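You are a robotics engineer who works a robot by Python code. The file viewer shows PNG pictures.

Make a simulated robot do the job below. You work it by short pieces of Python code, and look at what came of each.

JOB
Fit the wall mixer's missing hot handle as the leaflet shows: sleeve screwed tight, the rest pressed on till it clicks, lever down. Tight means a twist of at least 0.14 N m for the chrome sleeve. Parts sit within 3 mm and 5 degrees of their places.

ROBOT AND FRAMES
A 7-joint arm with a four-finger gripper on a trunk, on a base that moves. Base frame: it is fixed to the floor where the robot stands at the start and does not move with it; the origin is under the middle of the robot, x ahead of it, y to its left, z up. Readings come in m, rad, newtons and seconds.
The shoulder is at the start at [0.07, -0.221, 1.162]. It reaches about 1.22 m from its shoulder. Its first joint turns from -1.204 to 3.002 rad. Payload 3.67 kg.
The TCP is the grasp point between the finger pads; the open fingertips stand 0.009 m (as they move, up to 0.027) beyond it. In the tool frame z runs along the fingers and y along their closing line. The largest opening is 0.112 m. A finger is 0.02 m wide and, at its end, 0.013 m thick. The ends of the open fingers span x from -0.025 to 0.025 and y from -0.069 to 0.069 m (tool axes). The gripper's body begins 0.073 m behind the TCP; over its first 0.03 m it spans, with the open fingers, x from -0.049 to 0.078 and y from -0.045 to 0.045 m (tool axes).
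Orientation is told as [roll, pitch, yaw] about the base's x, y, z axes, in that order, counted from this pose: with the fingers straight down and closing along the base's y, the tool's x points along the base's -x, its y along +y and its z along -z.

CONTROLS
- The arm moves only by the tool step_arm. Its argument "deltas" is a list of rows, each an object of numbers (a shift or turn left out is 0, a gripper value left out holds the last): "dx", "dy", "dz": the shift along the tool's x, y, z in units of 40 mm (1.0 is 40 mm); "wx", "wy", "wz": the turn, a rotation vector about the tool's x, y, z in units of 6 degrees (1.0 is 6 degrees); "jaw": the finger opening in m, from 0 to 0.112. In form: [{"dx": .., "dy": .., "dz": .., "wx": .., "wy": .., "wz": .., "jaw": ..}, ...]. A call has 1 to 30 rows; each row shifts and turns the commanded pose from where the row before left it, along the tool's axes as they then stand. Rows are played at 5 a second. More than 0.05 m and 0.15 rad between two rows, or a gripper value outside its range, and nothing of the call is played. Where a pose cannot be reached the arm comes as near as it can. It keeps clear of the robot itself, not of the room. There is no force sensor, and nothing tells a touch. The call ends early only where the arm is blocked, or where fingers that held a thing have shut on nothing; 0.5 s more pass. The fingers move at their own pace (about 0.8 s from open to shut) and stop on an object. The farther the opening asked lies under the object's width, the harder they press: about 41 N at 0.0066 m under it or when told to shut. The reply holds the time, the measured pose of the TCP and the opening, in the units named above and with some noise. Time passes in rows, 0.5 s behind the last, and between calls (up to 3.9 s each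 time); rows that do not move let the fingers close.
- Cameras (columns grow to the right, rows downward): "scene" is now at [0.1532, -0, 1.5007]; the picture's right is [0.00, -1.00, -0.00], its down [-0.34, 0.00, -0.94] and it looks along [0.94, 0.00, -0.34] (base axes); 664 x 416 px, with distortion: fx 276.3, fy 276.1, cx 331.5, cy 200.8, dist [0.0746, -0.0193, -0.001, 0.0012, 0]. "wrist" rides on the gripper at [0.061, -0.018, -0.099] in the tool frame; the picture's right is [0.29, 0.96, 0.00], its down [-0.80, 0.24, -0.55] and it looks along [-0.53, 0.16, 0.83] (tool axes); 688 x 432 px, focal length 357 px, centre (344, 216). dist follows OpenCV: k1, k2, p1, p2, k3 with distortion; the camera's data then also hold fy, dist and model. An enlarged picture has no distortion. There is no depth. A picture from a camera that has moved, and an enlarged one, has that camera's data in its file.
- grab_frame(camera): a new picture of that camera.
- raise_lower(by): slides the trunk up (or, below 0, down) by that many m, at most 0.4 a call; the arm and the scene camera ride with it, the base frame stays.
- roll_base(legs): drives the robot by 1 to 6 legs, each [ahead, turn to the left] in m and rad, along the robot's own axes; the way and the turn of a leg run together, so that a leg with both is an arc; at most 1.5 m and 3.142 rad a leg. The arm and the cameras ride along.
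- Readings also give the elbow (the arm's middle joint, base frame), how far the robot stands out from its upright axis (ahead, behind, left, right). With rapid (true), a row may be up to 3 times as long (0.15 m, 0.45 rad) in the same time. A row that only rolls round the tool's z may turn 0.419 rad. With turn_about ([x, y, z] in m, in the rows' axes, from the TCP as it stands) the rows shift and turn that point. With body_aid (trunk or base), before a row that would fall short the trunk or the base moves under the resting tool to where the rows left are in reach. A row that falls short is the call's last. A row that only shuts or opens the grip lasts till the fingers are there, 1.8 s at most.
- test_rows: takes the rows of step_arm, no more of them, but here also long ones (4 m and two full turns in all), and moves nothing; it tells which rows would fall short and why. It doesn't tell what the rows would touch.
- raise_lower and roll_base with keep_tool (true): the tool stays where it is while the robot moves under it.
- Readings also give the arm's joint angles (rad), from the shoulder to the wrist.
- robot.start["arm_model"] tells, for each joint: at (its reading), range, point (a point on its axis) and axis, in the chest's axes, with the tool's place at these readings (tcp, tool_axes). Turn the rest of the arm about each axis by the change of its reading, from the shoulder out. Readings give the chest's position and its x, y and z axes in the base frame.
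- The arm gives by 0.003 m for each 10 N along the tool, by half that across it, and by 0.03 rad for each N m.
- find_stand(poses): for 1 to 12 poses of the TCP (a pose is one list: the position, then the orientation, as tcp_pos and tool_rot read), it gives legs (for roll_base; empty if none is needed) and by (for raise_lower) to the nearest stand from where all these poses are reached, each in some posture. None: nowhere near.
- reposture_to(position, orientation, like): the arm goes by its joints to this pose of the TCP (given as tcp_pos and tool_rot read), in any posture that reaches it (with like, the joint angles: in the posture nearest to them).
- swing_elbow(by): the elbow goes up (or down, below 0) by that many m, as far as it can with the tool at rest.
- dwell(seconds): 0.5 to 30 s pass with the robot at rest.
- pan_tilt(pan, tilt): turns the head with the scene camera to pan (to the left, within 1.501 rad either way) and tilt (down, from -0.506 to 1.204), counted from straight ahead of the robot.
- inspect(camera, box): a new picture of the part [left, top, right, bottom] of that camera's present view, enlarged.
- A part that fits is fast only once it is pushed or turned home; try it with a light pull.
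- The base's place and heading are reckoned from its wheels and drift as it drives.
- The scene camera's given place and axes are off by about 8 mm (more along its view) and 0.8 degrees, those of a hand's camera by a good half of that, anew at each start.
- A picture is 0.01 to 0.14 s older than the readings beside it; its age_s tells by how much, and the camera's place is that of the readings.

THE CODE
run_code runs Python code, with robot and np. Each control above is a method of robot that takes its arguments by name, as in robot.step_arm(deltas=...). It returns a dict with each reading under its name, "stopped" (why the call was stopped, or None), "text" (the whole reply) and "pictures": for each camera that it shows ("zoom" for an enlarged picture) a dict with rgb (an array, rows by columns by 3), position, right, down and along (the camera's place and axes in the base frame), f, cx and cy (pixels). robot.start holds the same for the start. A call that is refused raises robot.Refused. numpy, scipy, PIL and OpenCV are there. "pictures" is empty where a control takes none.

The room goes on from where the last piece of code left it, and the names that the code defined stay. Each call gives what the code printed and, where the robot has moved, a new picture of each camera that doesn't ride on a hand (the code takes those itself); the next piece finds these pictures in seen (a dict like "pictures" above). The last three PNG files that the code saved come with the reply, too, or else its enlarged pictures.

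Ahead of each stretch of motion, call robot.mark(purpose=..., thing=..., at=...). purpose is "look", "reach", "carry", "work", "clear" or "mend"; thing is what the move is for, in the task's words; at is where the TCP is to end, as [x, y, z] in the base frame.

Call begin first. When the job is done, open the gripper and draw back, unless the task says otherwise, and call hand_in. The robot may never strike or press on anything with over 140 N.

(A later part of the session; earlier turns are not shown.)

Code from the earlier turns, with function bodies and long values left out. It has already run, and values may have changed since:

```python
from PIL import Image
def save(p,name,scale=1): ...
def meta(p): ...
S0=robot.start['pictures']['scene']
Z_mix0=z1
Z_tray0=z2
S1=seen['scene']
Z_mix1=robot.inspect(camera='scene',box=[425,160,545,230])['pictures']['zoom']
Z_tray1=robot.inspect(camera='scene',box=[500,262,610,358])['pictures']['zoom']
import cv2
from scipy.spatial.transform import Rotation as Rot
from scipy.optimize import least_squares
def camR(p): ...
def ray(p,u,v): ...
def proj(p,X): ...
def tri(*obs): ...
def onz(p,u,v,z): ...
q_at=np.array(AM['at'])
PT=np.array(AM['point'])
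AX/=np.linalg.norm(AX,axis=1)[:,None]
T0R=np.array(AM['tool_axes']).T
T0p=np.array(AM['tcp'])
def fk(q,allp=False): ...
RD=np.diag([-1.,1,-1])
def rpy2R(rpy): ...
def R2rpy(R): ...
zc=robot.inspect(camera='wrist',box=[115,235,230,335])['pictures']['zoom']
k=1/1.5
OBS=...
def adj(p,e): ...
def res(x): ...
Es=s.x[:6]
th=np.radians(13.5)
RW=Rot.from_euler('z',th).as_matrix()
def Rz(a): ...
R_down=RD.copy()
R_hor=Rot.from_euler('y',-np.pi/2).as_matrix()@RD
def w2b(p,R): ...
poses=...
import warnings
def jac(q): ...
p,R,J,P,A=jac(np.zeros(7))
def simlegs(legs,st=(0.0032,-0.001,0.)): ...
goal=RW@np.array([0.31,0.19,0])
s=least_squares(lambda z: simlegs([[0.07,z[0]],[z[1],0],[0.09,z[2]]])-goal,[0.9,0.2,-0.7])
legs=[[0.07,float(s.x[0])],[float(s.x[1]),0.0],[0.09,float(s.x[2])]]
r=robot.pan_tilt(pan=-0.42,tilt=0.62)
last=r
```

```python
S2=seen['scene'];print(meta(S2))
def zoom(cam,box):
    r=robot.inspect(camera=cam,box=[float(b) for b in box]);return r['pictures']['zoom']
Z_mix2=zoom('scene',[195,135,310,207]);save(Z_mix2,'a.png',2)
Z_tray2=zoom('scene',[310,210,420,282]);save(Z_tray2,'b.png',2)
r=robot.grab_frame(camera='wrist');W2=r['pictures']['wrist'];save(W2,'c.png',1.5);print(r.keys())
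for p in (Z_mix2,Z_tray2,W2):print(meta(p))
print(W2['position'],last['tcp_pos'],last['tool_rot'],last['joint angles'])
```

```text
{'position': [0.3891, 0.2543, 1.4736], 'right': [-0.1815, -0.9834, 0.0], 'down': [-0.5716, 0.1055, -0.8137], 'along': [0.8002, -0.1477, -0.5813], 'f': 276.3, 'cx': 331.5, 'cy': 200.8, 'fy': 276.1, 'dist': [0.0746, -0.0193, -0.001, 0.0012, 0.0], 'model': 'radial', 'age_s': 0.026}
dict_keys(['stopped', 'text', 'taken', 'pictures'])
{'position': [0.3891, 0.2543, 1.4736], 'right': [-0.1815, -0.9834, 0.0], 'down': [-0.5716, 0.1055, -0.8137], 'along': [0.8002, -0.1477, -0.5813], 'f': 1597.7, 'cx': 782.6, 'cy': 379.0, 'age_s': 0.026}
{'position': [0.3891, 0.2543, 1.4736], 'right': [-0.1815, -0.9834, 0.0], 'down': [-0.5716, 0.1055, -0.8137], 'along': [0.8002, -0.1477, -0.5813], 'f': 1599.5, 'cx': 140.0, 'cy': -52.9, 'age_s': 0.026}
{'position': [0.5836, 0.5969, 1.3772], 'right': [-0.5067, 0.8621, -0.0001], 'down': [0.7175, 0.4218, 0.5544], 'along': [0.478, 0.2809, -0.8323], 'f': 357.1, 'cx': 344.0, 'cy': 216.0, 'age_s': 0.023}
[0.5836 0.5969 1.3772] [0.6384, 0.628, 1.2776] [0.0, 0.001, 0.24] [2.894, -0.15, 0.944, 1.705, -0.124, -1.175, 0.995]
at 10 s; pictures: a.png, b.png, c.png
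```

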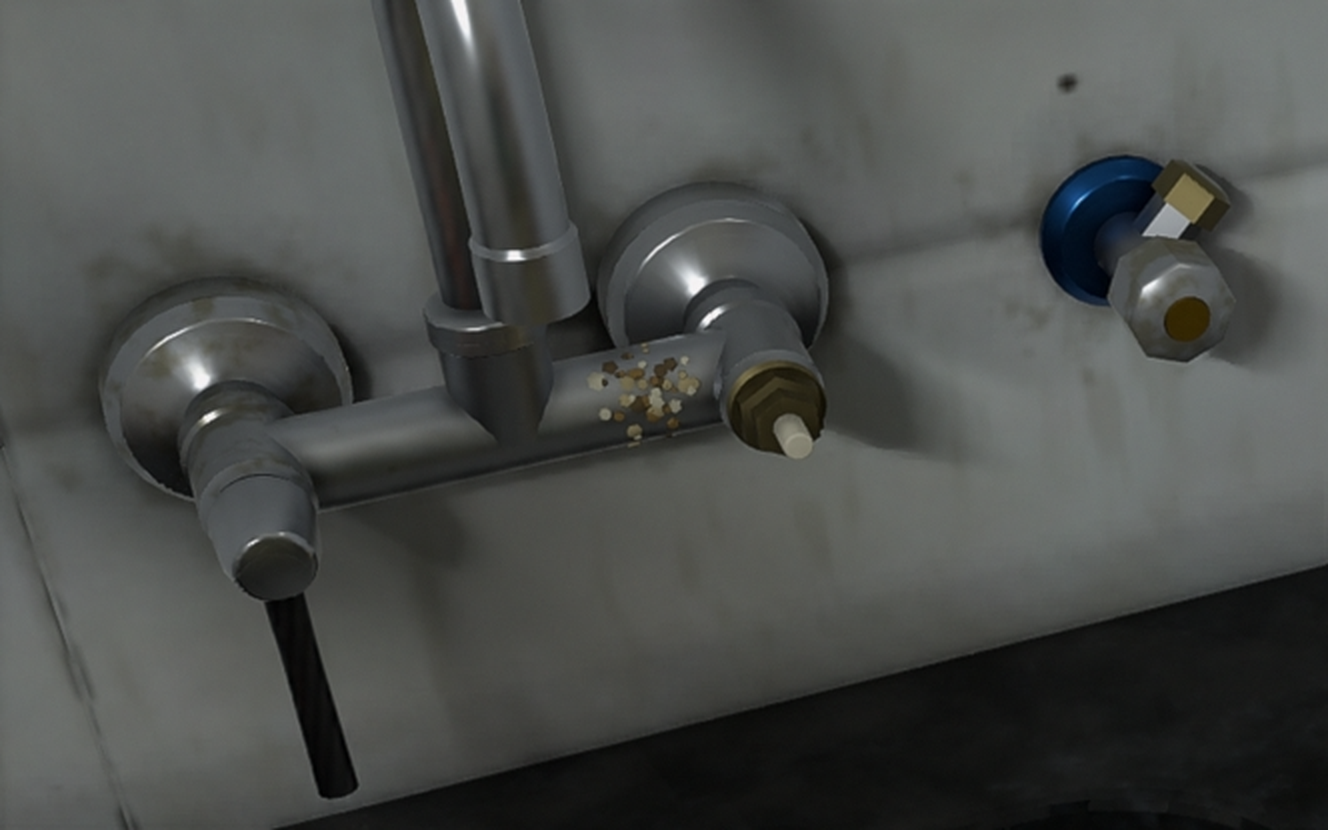

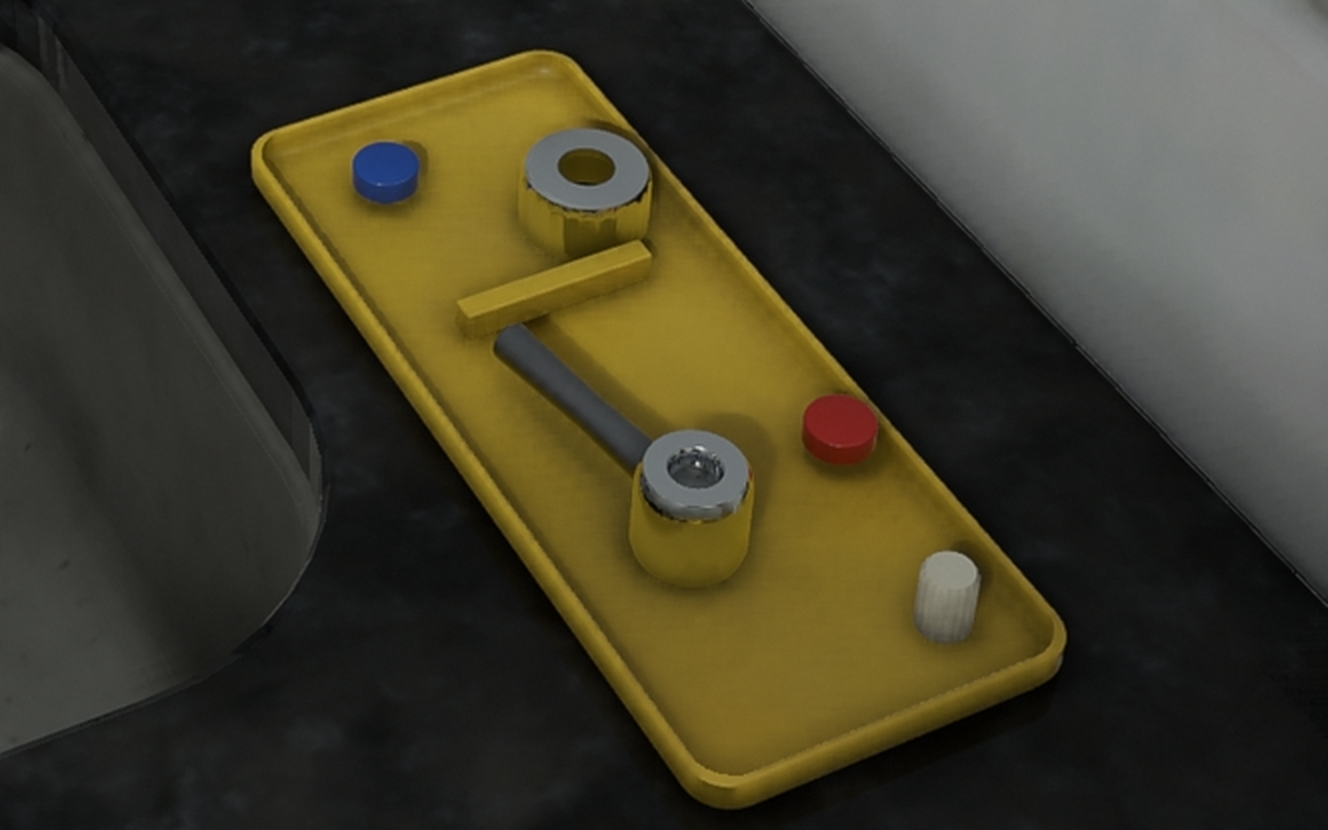

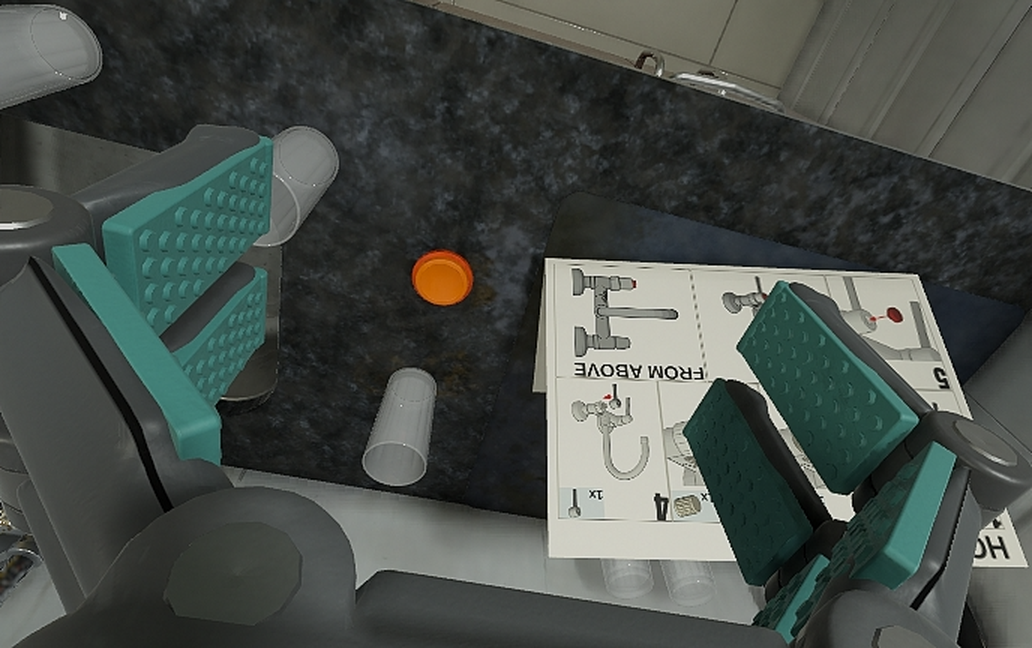

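```python
Zl=zoom('wrist',[358,168,482,258]);im=Image.fromarray(Zl['rgb']).rotate(180).resize((1376,864),Image.LANCZOS);im.save('a.png')
Zo_w=zoom('wrist',[230,150,400,335]);save(Zo_w,'b.png',2)
Zo_s=zoom('scene',[20,220,220,380]);save(Zo_s,'c.png',2)
```

```text
at 10 s; pictures: a.png, b.png, c.png
```

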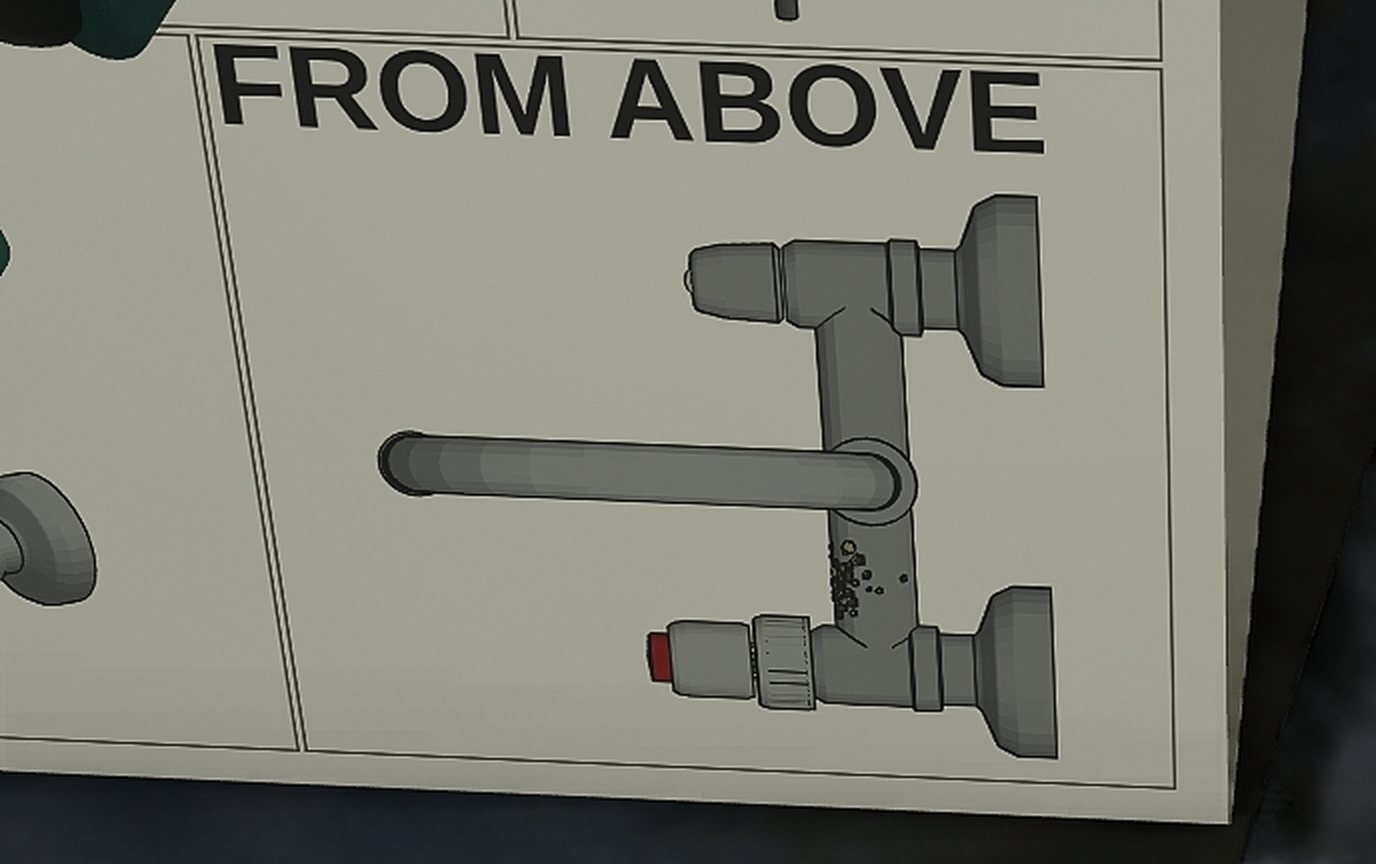

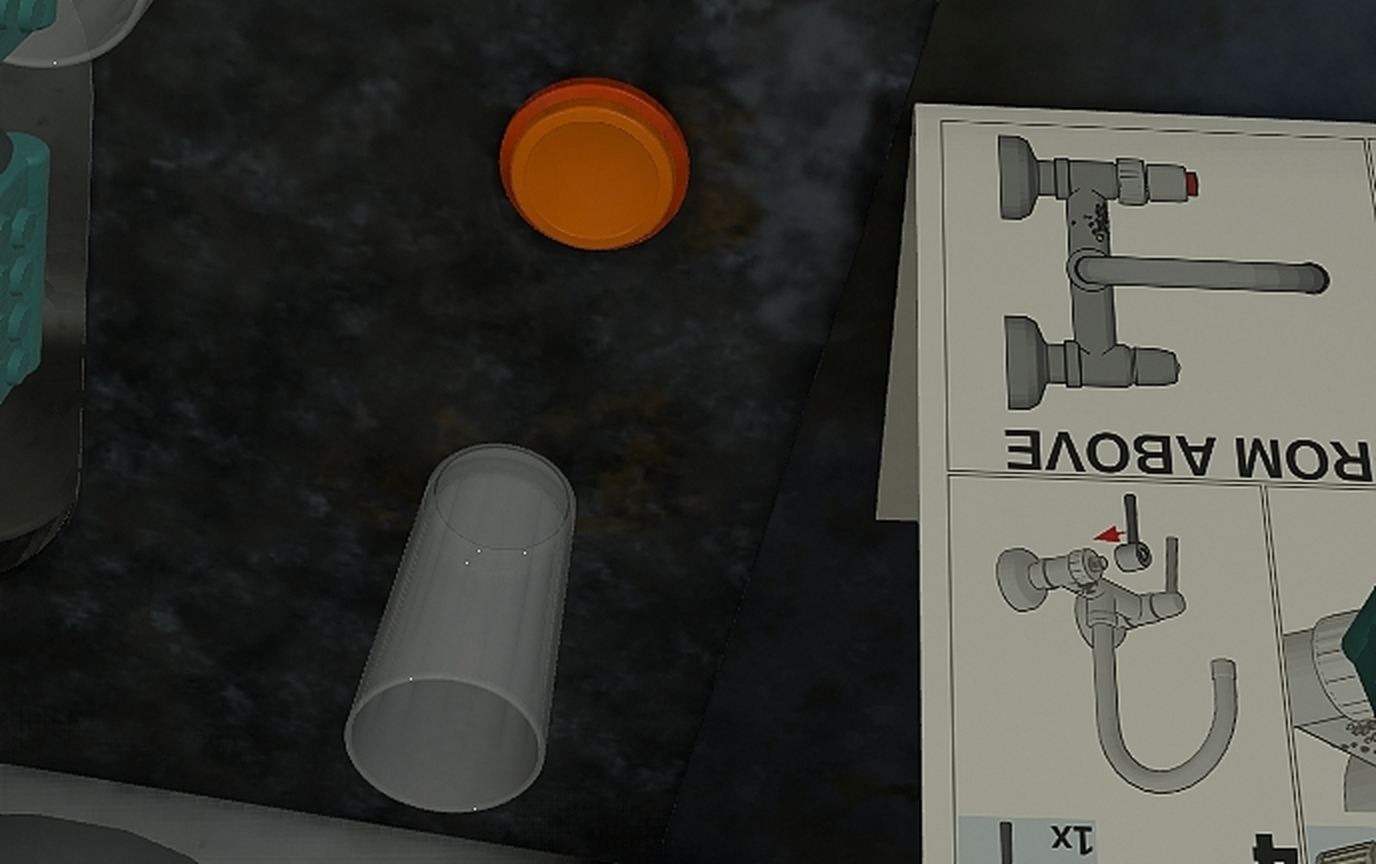

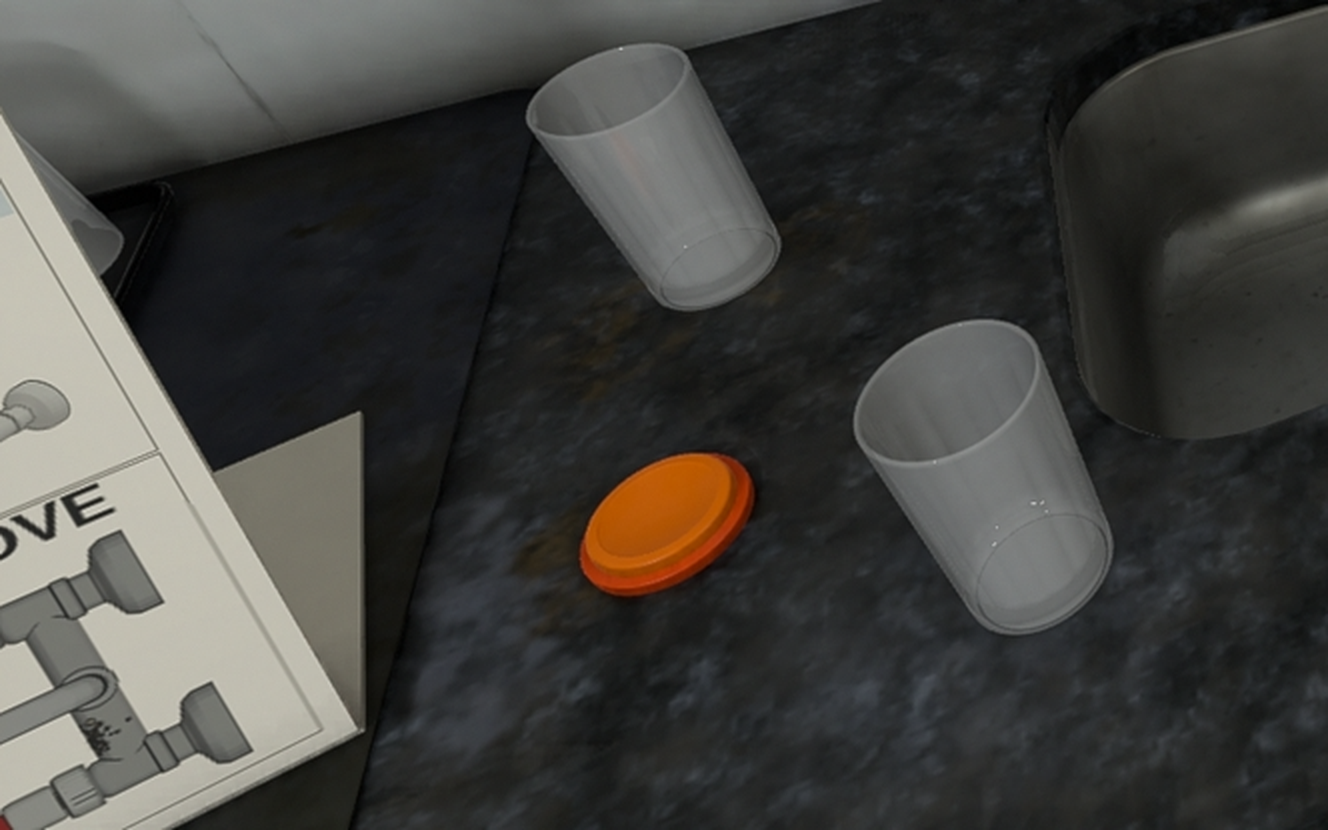

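```python
OB={n:[(p,u,v,c,True) for p,u,v,c in o] for n,o in OBS.items()}
def add(n,p,u,v,c,sc=2): OB.setdefault(n,[]).append((p,(u+.5)/sc-.5,(v+.5)/sc-.5,c,False))
add('hub',Z_tray2,696,467,'s');add('sleeve',Z_tray2,587,167,'s');add('adapter',Z_tray2,950,571,'s');add('red',Z_tray2,840,420,'s')
add('stem',Z_mix2,797,444,'s');add('valve',Z_mix2,1186,319,'s')
OB['dot']=[(Z_mix0,460,190,'s',True),(Z_mix1,543,167,'s',True)];add('dot',Z_mix2,1067,82,'s')
OB['blue']=[(Z_tray0,252,111,'s',True),(Z_tray1,925-664,77,'s',True)];add('blue',Z_tray2,386,165,'s')
OB['cold']=[(Z_mix0,174,307,'s',True)];add('cold',Z_mix2,275,568,'s')
OB['coldtip']=[(Z_mix0,186,380,'s',True)];add('coldtip',Z_mix2,338,787,'s')
OB['spout']=[(Z_mix0,236,222,'s',True),(Z_mix1,221,128,'s',True)];add('spout',Z_mix2,536,299,'s')
OB['levtip']=[(Z_tray0,268,178,'s',True),(zc,511*k,436*k,'w',True)];add('levtip',Z_tray2,510,338,'s')
add('orange',Zo_w,591,178,'w');add('orange',Zo_s,661,509,'s')
add('g3top',Zo_w,445,744,'w');add('g3top',Zo_s,608,91,'s')
add('g3bot',Zo_w,502,498,'w');add('g3bot',Zo_s,719,267,'s')
add('lc',Zo_w,915,103,'w');add('lc',Zo_s,359,731,'s')
add('lc2',Zo_w,876,519,'w');add('lc2',Zo_s,360,412,'s')
add('lc3',Zo_w,941,121,'w');add('lc3',Zo_s,321,730,'s')
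add('lc4',Zo_w,947,470,'w');add('lc4',Zo_s,160,455,'s')
add('g2top',Zo_s,947,392,'s');add('g1top',S2,284,274,'s',1)
names=list(OB)
def drift(p,d):
    q=dict(p);R=Rz(d[2]);q['position']=R@np.array(p['position'])+[d[0],d[1],0];q['right'],q['down'],q['along']=(R@camR(p)).T;return q
def res(x):
    E={'s':x[:6],'w':x[6:12]};r=[x[:3]/0.006,x[3:6]/0.009,x[6:9]/0.003,x[9:12]/0.005,x[12:15]/[0.008,0.008,0.012]]
    for i,n in enumerate(names):
        X=x[15+3*i:18+3*i]
        for p,u,v,c,old in OB[n]:
            q=adj(p,E[c]); q=drift(q,x[12:15]) if old else q
            r.append((proj(q,X)-[u,v])/max(0.7,p['f']*0.0015))
    return np.concatenate(r)
x0=np.concatenate([np.zeros(15)]+[tri(*[o[:3] for o in OB[n]])[0] for n in names])
s=least_squares(res,x0);print(s.cost,s.x[:15])
sd=np.sqrt(np.diag(np.linalg.inv(s.jac.T@s.jac)));print(sd[:15])
Es=s.x[:6];Ew=s.x[6:12]
P0={n:s.x[15+3*i:18+3*i] for i,n in enumerate(names)}
for i,n in enumerate(names): print(n,P0[n],sd[15+3*i:18+3*i],'wall frame',RW.T@P0[n])
zc_=P0['lc2'][2]-0.003
a,b=[onz(adj(Z_mix2,Es),u/2,v/2,zc_) for u,v in [(1326,564),(280,827)]];c,d=[onz(adj(Z_tray2,Es),u/2,v/2,zc_) for u,v in [(1326,607),(745,0)]]
e=onz(adj(Zo_s,Es),870/2,2/2,zc_)
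print([RW.T@v for v in (a,b,e,c,d)],np.degrees(np.arctan2(*(e-a)[[1,0]])),np.degrees(np.arctan2(*(d-c)[[1,0]])))
# leaflet top view, rectified
H=cv2.getPerspectiveTransform(np.float32([[198,36],[1161,69],[1175,788],[306,750]]),np.float32([[0,0],[1,0],[1,1],[0,1]]))
def hh(u,v):
    w=H@[u,v,1];return w[:2]/w[2]
sy=150/(hh(1054,673)[1]-hh(1040,292)[1]); 
ratio=(hh(872,525)[1]-hh(868,438)[1])/(hh(917,483)[0]-hh(824,481)[0]); sx=sy*ratio;print(sy,sx)
x00=hh(1054,673)[0]
for n,(u,v) in dict(body=(875,600),sl_back=(812,663),sl_front=(757,662),hub_back=(752,660),hub_front=(670,658),cap_front=(648,657),cold_front=(690,280),spout_end=(379,462)).items(): print(n,round((x00-hh(u,v)[0])*sx,1))
for n,(a_,b_) in dict(sl=((785,616),(790,709)),hub=((735,623),(740,697)),cap=((658,633),(662,681)),ros=((1030,587),(1036,757))).items(): print(n,round((hh(*b_)[1]-hh(*a_)[1])*sy,1))
```

```text
9.347985578757145 [ 0.0017 -0.0078  0.0046 -0.0039 -0.0046  0.0012  0.0032 -0.0026 -0.0007  0.005   0.004   0.0084 -0.0079 -0.0005  0.0054]
[0.0024 0.0028 0.0019 0.003  0.0035 0.0018 0.0025 0.0027 0.0027 0.0041 0.0034 0.0035 0.0026 0.0038 0.0033]
hub [0.9545 0.0432 0.8717] [0.0065 0.0038 0.0058] wall frame [ 0.9382 -0.1809  0.8717]
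g1top [0.8279 0.2848 0.9703] [0.006  0.0029 0.0061] wall frame [0.8716 0.0837 0.9703]
g2top [0.8111 0.4995 0.9756] [0.0064 0.0043 0.0072] wall frame [0.9053 0.2963 0.9756]
seam [0.7725 0.1909 0.6653] [0.0062 0.0029 0.009 ] wall frame [0.7957 0.0053 0.6653]
seam2 [0.6882 0.5075 0.6636] [0.0064 0.0055 0.011 ] wall frame [0.7876 0.3329 0.6636]
h1 [0.7856 0.1432 0.6065] [0.0067 0.003  0.0099] wall frame [ 0.7973 -0.0442  0.6065]
h2 [0.7629 0.2335 0.6038] [0.0066 0.003  0.0104] wall frame [0.7964 0.0489 0.6038]
bot [0.6915 0.5091 0.1424] [0.0094 0.0076 0.0244] wall frame [0.7912 0.3336 0.1424]
stem [1.2412 0.3293 1.004 ] [0.0128 0.0044 0.007 ] wall frame [1.2838 0.0305 1.004 ]
valve [1.3193 0.2093 0.9929] [0.014  0.0044 0.0072] wall frame [ 1.3317 -0.1045  0.9929]
sleeve [1.0819 0.0382 0.866 ] [0.0089 0.0041 0.007 ] wall frame [ 1.0609 -0.2154  0.866 ]
adapter [ 0.9157 -0.013   0.8638] [0.0065 0.004  0.0064] wall frame [ 0.8874 -0.2264  0.8638]
red [ 0.9788 -0.0057  0.8566] [0.0074 0.0041 0.0067] wall frame [ 0.9504 -0.234   0.8566]
dot [1.3829 0.2387 1.0489] [0.0158 0.0046 0.007 ] wall frame [ 1.4004 -0.0908  1.0489]
blue [1.1038 0.0934 0.8571] [0.0094 0.0039 0.0073] wall frame [ 1.0951 -0.1669  0.8571]
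cold [1.2004 0.4715 1.0028] [0.0135 0.0058 0.0078] wall frame [1.2773 0.1783 1.0028]
coldtip [1.201  0.4713 0.9271] [0.0133 0.0058 0.0087] wall frame [1.2778 0.1779 0.9271]
spout [1.1205 0.3732 1.1182] [0.0106 0.0042 0.0055] wall frame [1.1766 0.1013 1.1182]
levtip [1.0221 0.0761 0.8605] [0.0079 0.0039 0.0065] wall frame [ 1.0116 -0.1646  0.8605]
orange [0.8696 0.6751 0.8523] [0.0055 0.0039 0.0058] wall frame [1.0032 0.4535 0.8523]
g3top [1.0305 0.7114 0.9734] [0.0071 0.0044 0.005 ] wall frame [1.1681 0.4511 0.9734]
g3bot [1.0315 0.711  0.8401] [0.0076 0.0047 0.0064] wall frame [1.1689 0.4505 0.8401]
lc [0.7887 0.7619 0.8458] [0.005  0.0046 0.0061] wall frame [0.9448 0.5568 0.8458]
lc2 [0.9605 0.8497 0.8444] [0.0076 0.0061 0.0071] wall frame [1.1323 0.602  0.8444]
lc3 [0.787  0.7711 0.8537] [0.005  0.0046 0.006 ] wall frame [0.9453 0.566  0.8537]
lc4 [0.8453 0.8015 0.9655] [0.0055 0.0049 0.0053] wall frame [1.009  0.5821 0.9655]
[array([ 1.4027, -0.1709,  0.8414]), array([1.3913, 0.2022, 0.8414]), array([1.3865, 0.3816, 0.8414]), array([ 0.8533, -0.3225,  0.8414]), array([ 1.1379, -0.3166,  0.8414])] 105.18063472362459 14.689841030100455
278.55186132398865 336.2331823242558
body 66.1
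sl_back 91.6
sl_front 112.6
hub_back 114.4
hub_front 145.7
cap_front 154.1
cold_front 125.5
spout_end 247.5
sl 38.8
hub 30.9
cap 20.0
ros 70.8
at 10 s; pictures: none, as the robot has not moved
```

```python
th=np.radians(14.4);RW=Rz(th)
def W(p): return RW.T@np.array(p)
def B(p): return RW@np.array(p,float)
for n in ('sleeve','adapter','hub','red','stem','g1top','spout','levtip'): print(n,W(P0[n]))
print('side wall',W(c),W(d))
class St: pass
st=St(); st.p=np.array([0.6378,0.6285,1.2774]); st.R=rpy2R([0,0.001,0.239]); st.jaw=0.112; st.last=last; st.log=[]
def ease(t): return t*t*(3-2*t)
def bez(P,t):
    P=[np.array(p,float) for p in P]
    while len(P)>1: P=[(1-t)*a+t*b for a,b in zip(P[:-1],P[1:])]
    return P[0]
def slerp(R0,R1,t): return R0@Rot.from_rotvec(Rot.from_matrix(R0.T@R1).as_rotvec()*t).as_matrix()
def sample(fn,vmax=0.04,wmax=0.13,nmin=3,ramp=3):
    ts=np.linspace(0,1,301);X=[fn(t) for t in ts]
    ds=[max(np.linalg.norm(b[0]-a[0])/vmax,Rot.from_matrix(a[1].T@b[1]).magnitude()/wmax,1e-9) for a,b in zip(X[:-1],X[1:])]
    S=np.concatenate([[0],np.cumsum(ds)]);n=nmin
    while True:
        wv=np.array([min(1,(i+.7)/ramp,(n-i-.3)/ramp) for i in range(n)])
        if wv.sum()>=S[-1]:break
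        n+=1
    return [fn(np.interp(s_,S,ts)) for s_ in np.cumsum(wv)/wv.sum()*S[-1]]
def torows(poses,jaw=None):
    p,R=st.p.copy(),st.R.copy();rows=[]
    for i,(p2,R2) in enumerate(poses):
        d=R.T@(p2-p)/0.04;w=Rot.from_matrix(R.T@R2).as_rotvec()/np.radians(6)
        row=dict(zip(('dx','dy','dz','wx','wy','wz'),[round(float(x),6) for x in (*d,*w)]))
        if jaw is not None:
            j=jaw[i] if hasattr(jaw,'__len__') else jaw
            if j is not None: row['jaw']=float(j)
        rows.append(row);p,R=p2,R2
    return rows
def report(r):
    pm=np.array(r['tcp_pos']);Rm=rpy2R(r['tool_rot'])
    print('t',r['t'],'stopped',r['stopped'],'| cmdW',W(st.p),'measW',W(pm),'| err tool mm',(st.R.T@(pm-st.p)*1000).round(1),'mrad',(Rot.from_matrix(st.R.T@Rm).as_rotvec()*1000).round(1),'| grip',r['grip_width'])
    print('   q',r['joint angles'],'elbowW',W(r['elbow']),'chest',r['chest position'])
def play(poses,jaw=None,quiet=False):
    rows=torows(poses,jaw);r=robot.step_arm(deltas=rows)
    st.p,st.R=poses[-1][0].copy(),poses[-1][1].copy();st.last=r;st.log.append((st.p.copy(),st.R.copy(),{k_:v for k_,v in r.items() if k_!='pictures'}))
    if r['stopped']: print(r['text'])
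    if not quiet: report(r)
    return r
def simq(poses,q=None):
    q=np.array(st.last['joint angles'] if q is None else q,float);Cp=np.array(st.last['chest position']);CR=np.array(st.last['chest axes']).T;out=[]
    for p,R in poses:
        pc=CR.T@(p-Cp);Rc=CR.T@R
        for _ in range(30):
            p_,R_,J,P,A=jac(q);e=np.concatenate([pc-p_,Rot.from_matrix(Rc@R_.T).as_rotvec()])
            if np.linalg.norm(e)<1e-5:break
            q=q+0.6*J.T@np.linalg.solve(J@J.T+1e-4*np.eye(6),e)
        out.append((q.copy(),W(CR@P[3]+Cp),W(CR@P[5]+Cp)))
    return out
RDW=RW@RD
sl=W(P0['sleeve'])
p0,R0=st.p.copy(),st.R.copy()
ctrl=[p0,B([0.88,0.12,1.25]),B([1.0,sl[1]+0.07,1.10])]
poses=sample(lambda t:(bez(ctrl,t),slerp(R0,RDW,t)))
print(len(poses));
for o in simq(poses)[::4]+simq(poses)[-1:]:print(o)
print(robot.test_rows(deltas=torows(poses))['text'])
```

```text
sleeve [ 1.0574 -0.232   0.866 ]
adapter [ 0.8837 -0.2403  0.8638]
hub [ 0.9353 -0.1956  0.8717]
red [ 0.9466 -0.2489  0.8566]
stem [1.2841 0.0103 1.004 ]
g1top [0.8728 0.07   0.9703]
spout [1.1781 0.0828 1.1182]
levtip [ 1.0089 -0.1805  0.8605]
side wall [ 0.8481 -0.3359  0.8414] [ 1.1328 -0.3344  0.8414]
20
(array([ 2.8945, -0.1375,  0.9376,  1.7199, -0.1283, -1.1688,  0.9894]), array([0.5184, 0.0661, 1.6528]), array([0.7771, 0.4415, 1.4982]))
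(array([ 2.8871,  0.0318,  0.8077,  1.8785, -0.2272, -1.1184,  0.8855]), array([ 0.5267, -0.0246,  1.66  ]), array([0.8193, 0.3137, 1.482 ]))
(array([ 2.8636,  0.2059,  0.6262,  1.9803, -0.3713, -1.0785,  0.7551]), array([ 0.5393, -0.12  ,  1.6481]), array([0.8701, 0.1691, 1.4511]))
(array([ 2.8162,  0.3594,  0.4364,  1.991 , -0.528 , -1.0501,  0.6124]), array([ 0.5576, -0.2033,  1.6183]), array([0.9227, 0.0286, 1.4069]))
(array([ 2.7325,  0.4951,  0.2783,  1.9099, -0.6649, -1.0284,  0.4561]), array([ 0.5841, -0.2734,  1.5727]), array([ 0.9767, -0.1065,  1.3496]))
(array([ 2.6824,  0.5479,  0.2302,  1.8486, -0.7099, -1.0212,  0.3849]), array([ 0.5982, -0.2991,  1.5485]), array([ 1.    , -0.1621,  1.3215]))
every row is in reach
at 10 s; pictures: scene
```

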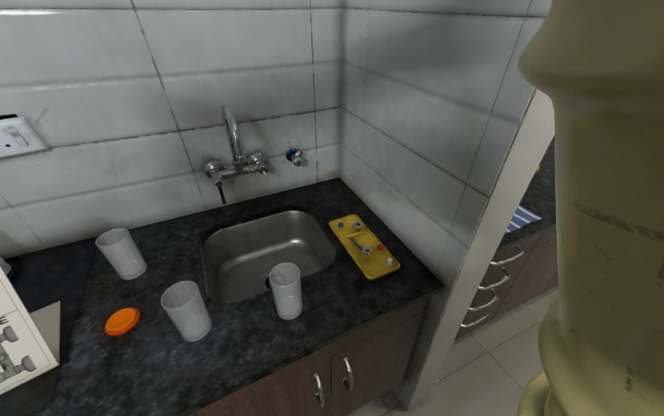

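```python
def ik(p,R,elv,q0):
    Cp=np.array(st.last['chest position']);CR=np.array(st.last['chest axes']).T
    def f(q):
        p_,R_,J,P,A=jac(q)
        return np.concatenate([CR@p_+Cp-p,0.3*Rot.from_matrix(R@(CR@R_).T).as_rotvec(),[0.3*(W(CR@P[3]+Cp)[1]-elv)]])
    s=least_squares(f,q0);return s.x,s.cost
def jpath(q0,q1,n=8):
    Cp=np.array(st.last['chest position']);CR=np.array(st.last['chest axes']).T
    for t in np.linspace(0,1,n):
        p_,R_,J,P,A=jac((1-t)*np.array(q0)+t*np.array(q1));print(round(t,2),'tcp',W(CR@p_+Cp),'z',W(CR@R_[:,2]),'elb',W(CR@P[3]+Cp),'wr',W(CR@P[5]+Cp))
pA=B([1.01,-0.17,1.04])
qA,c_=ik(pA,RDW,-0.10,[2.6,0.2,-0.1,1.8,0,-0.7,0]);print(qA,c_)
jpath(st.last['joint angles'],qA)
RHW=RW@R_hor
down=sample(lambda t:(bez([pA,B([1.057,-0.232,0.97]),B([1.057,-0.232,0.875])],t),RDW))
o=simq(down,qA);print(o[-1])
def Ry(a): return Rot.from_euler('y',a).as_matrix()
tr=sample(lambda t:(bez([B([1.057,-0.232,0.875]),B([1.057,-0.232,1.0]),B([1.10,0.01,1.02]),B([1.2,0.01,1.004])],t),RW@Ry(-np.pi/2*ease(t))@RD@Rz(-1.5*ease(t)**2)))
for x in simq(tr,o[-1][0])[::2]:print(x)
```

```text
[ 2.608   0.1115 -0.164   1.8502 -0.0169 -0.7476 -0.1979] 3.3585055834027145e-30
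0.0 tcp [0.7751 0.4498 1.2778] z [-0.0004 -0.0017 -1.    ] elb [0.5182 0.0726 1.6515] wr [0.7752 0.4502 1.4993]
0.14 tcp [0.85   0.3863 1.2572] z [-0.0044  0.0345 -0.9994] elb [0.5431 0.0495 1.6478] wr [0.8509 0.3787 1.4786]
0.29 tcp [0.9146 0.3115 1.2305] z [-0.0024  0.0608 -0.9981] elb [0.567  0.0255 1.6421] wr [0.9151 0.298  1.4516]
0.43 tcp [0.9667 0.2268 1.1981] z [ 0.0033  0.0755 -0.9971] elb [0.5897 0.001  1.6346] wr [0.9659 0.21   1.419 ]
0.57 tcp [1.0038 0.1339 1.1611] z [ 0.0098  0.077  -0.997 ] elb [ 0.6108 -0.0241  1.6254] wr [1.0016 0.1168 1.382 ]
0.71 tcp [1.0242 0.0351 1.1211] z [ 0.0138  0.0647 -0.9978] elb [ 0.6303 -0.0494  1.6145] wr [1.0211 0.0208 1.3421]
0.86 tcp [ 1.0265 -0.0671  1.08  ] z [ 0.0116  0.0387 -0.9992] elb [ 0.648  -0.0747  1.6022] wr [ 1.0238 -0.0756  1.3013]
1.0 tcp [ 1.01 -0.17  1.04] z [ 0. -0. -1.] elb [ 0.6637 -0.1     1.5886] wr [ 1.01   -0.17    1.2615]
(array([ 2.3051,  0.219 , -0.165 ,  1.6946, -0.039 , -0.5896, -0.2528]), array([ 0.7695, -0.1564,  1.4751]), array([ 1.057 , -0.2321,  1.0965]))
(array([ 2.3199,  0.2169, -0.167 ,  1.6988, -0.0391, -0.5973, -0.2524]), array([ 0.765 , -0.1553,  1.4812]), array([ 1.0565, -0.2316,  1.1057]))
(array([ 2.4303,  0.206 , -0.1542,  1.7921, -0.0331, -0.478 , -0.2517]), array([ 0.7285, -0.1489,  1.5238]), array([ 1.03  , -0.2101,  1.1535]))
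(array([ 2.5165,  0.2046, -0.1095,  1.9258, -0.0508, -0.1919, -0.2842]), array([ 0.6966, -0.1462,  1.5535]), array([ 0.9874, -0.1724,  1.1708]))
(array([ 2.5448,  0.1869, -0.0735,  2.0235, -0.0999,  0.0916, -0.3358]), array([ 0.6868, -0.1358,  1.5643]), array([ 0.9549, -0.1385,  1.1645]))
(array([ 2.5343,  0.1249, -0.0634,  2.0881, -0.1474,  0.3597, -0.3958]), array([ 0.6944, -0.1037,  1.5653]), array([ 0.9328, -0.1084,  1.147 ]))
(array([ 2.4987,  0.0183, -0.079 ,  2.1234, -0.1586,  0.6078, -0.4716]), array([ 0.7117, -0.0492,  1.5569]), array([ 0.9199, -0.0815,  1.124 ]))
(array([ 2.4467, -0.1119, -0.1107,  2.1327, -0.1223,  0.8259, -0.5696]), array([0.7308, 0.017 , 1.5366]), array([ 0.9152, -0.0571,  1.0982]))
(array([ 2.3832, -0.2458, -0.1529,  2.1181, -0.0464,  1.0042, -0.6879]), array([0.7466, 0.0838, 1.5049]), array([ 0.918 , -0.0348,  1.071 ]))
(array([ 2.3093, -0.3713, -0.2058,  2.0785,  0.0566,  1.1373, -0.8247]), array([0.7577, 0.1443, 1.4643]), array([ 0.9291, -0.0142,  1.0432]))
(array([ 2.2238, -0.4723, -0.2702,  2.0045,  0.1685,  1.2155, -0.9764]), array([0.7667, 0.1904, 1.4188]), array([0.9527, 0.0042, 1.0156]))
(array([ 2.1762, -0.4902, -0.302 ,  1.9329,  0.204 ,  1.2095, -1.0383]), array([0.7753, 0.1976, 1.398 ]), array([0.9786, 0.0099, 1.004 ]))
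at 10 s; pictures: none, as the robot has not moved
```

```python
def repost(p,R,q):
    r=robot.reposture_to(position=[float(x) for x in p],orientation=[float(x) for x in R2rpy(R)],like=[float(x) for x in q])
    st.p,st.R=np.array(p,float),R.copy();st.last=r;st.log.append((st.p.copy(),st.R.copy(),{k_:v for k_,v in r.items() if k_!='pictures'}));report(r);return r
robot.mark(purpose='reach',thing='chrome sleeve',at=B([1.057,-0.232,0.875]).tolist())
r=repost(pA,RDW,qA)
W3=robot.grab_frame(camera='wrist')['pictures']['wrist'];save(W3,'a.png',2);print(meta(W3))
```

```text
t 12.6 stopped None | cmdW [ 1.01 -0.17  1.04] measW [ 1.0113 -0.169   1.0391] | err tool mm [-1.3  1.   0.9] mrad [1.  0.  2.3] | grip 0.1118
   q [2.608, 0.115, -0.161, 1.847, -0.026, -0.75, -0.188] elbowW [ 0.6568 -0.0987  1.5838] chest [0.2474, 0.2592, 1.1625]
{'position': [0.9683, 0.0545, 1.1398], 'right': [-0.5158, 0.8567, -0.001], 'down': [0.7128, 0.4299, 0.5541], 'along': [0.4751, 0.2851, -0.8325], 'f': 357.1, 'cx': 344.0, 'cy': 216.0, 'age_s': 0.025}
at 13 s; pictures: scene, a.png
```

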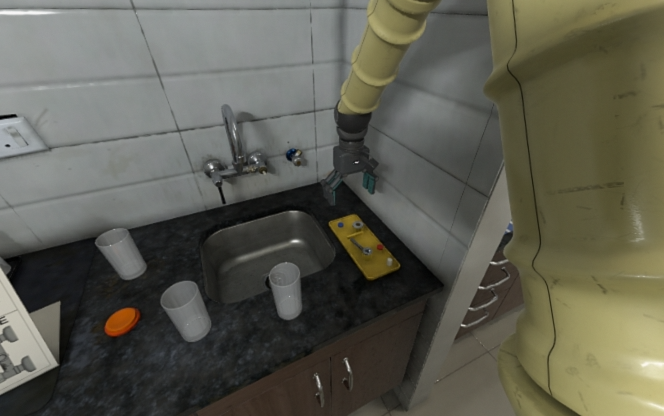

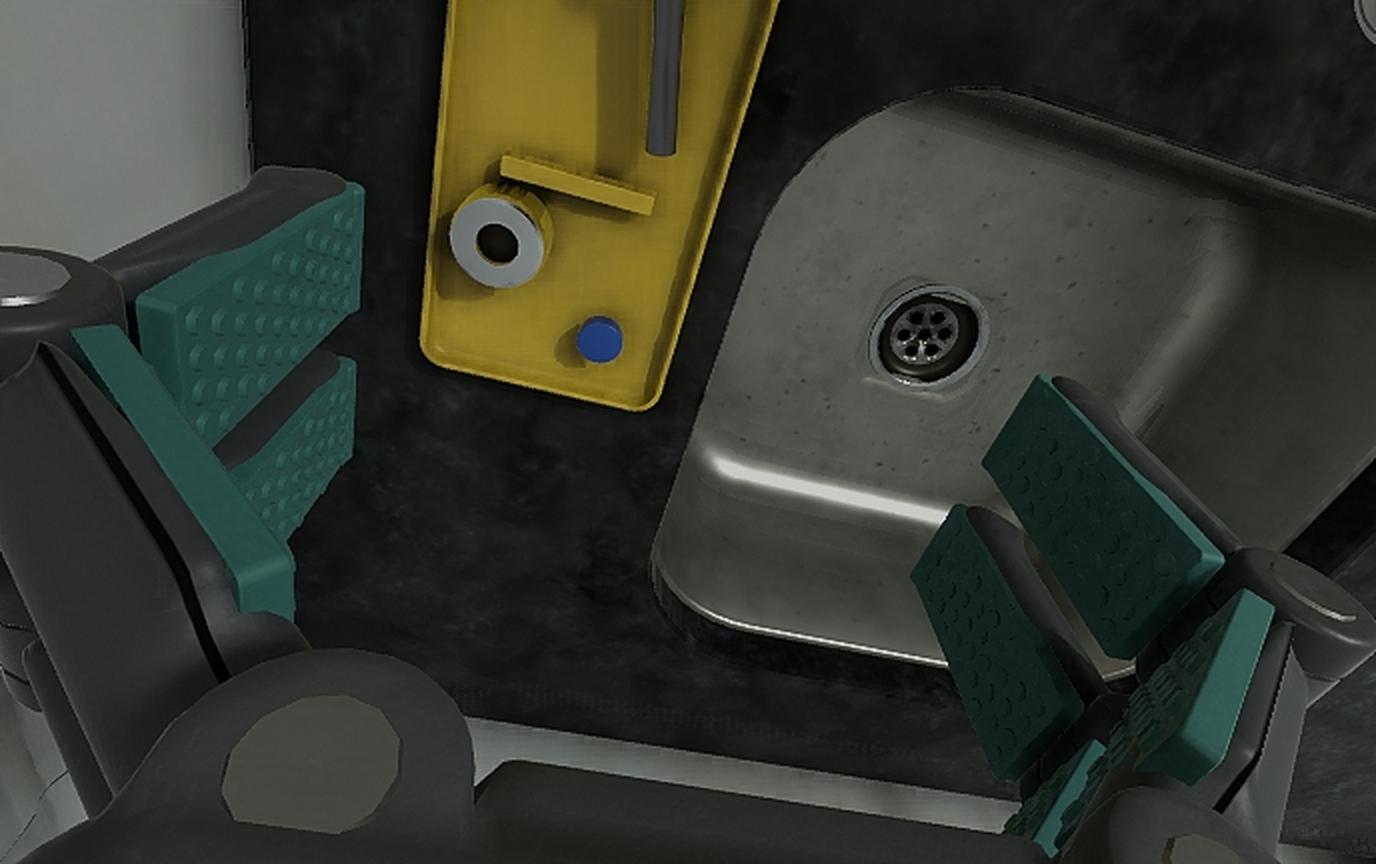

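```python
for i in range(5):
    w=robot.grab_frame(camera='wrist')['pictures']['wrist'];print(repr(list(w['position'])),w['right'],w['along'])
Z3=zoom('wrist',[195,65,355,215]);save(Z3,'a.png',2)
ZfL=zoom('wrist',[50,75,210,275]);save(ZfL,'b.png',2)
ZfR=zoom('wrist',[440,180,630,400]);save(ZfR,'c.png',2)
Zs3=zoom('scene',[305,130,395,215])
```

```text
[np.float64(0.9683), np.float64(0.0545), np.float64(1.1398)] [-0.5158  0.8567 -0.001 ] [ 0.4751  0.2851 -0.8325]
[np.float64(0.9683), np.float64(0.0545), np.float64(1.1398)] [-0.5158  0.8567 -0.001 ] [ 0.4751  0.2851 -0.8325]
[np.float64(0.9683), np.float64(0.0545), np.float64(1.1398)] [-0.5158  0.8567 -0.001 ] [ 0.4751  0.2851 -0.8325]
[np.float64(0.9683), np.float64(0.0545), np.float64(1.1398)] [-0.5158  0.8567 -0.001 ] [ 0.4751  0.2851 -0.8325]
[np.float64(0.9683), np.float64(0.0545), np.float64(1.1398)] [-0.5158  0.8567 -0.001 ] [ 0.4751  0.2851 -0.8325]
at 13 s; pictures: a.png, b.png, c.png
```

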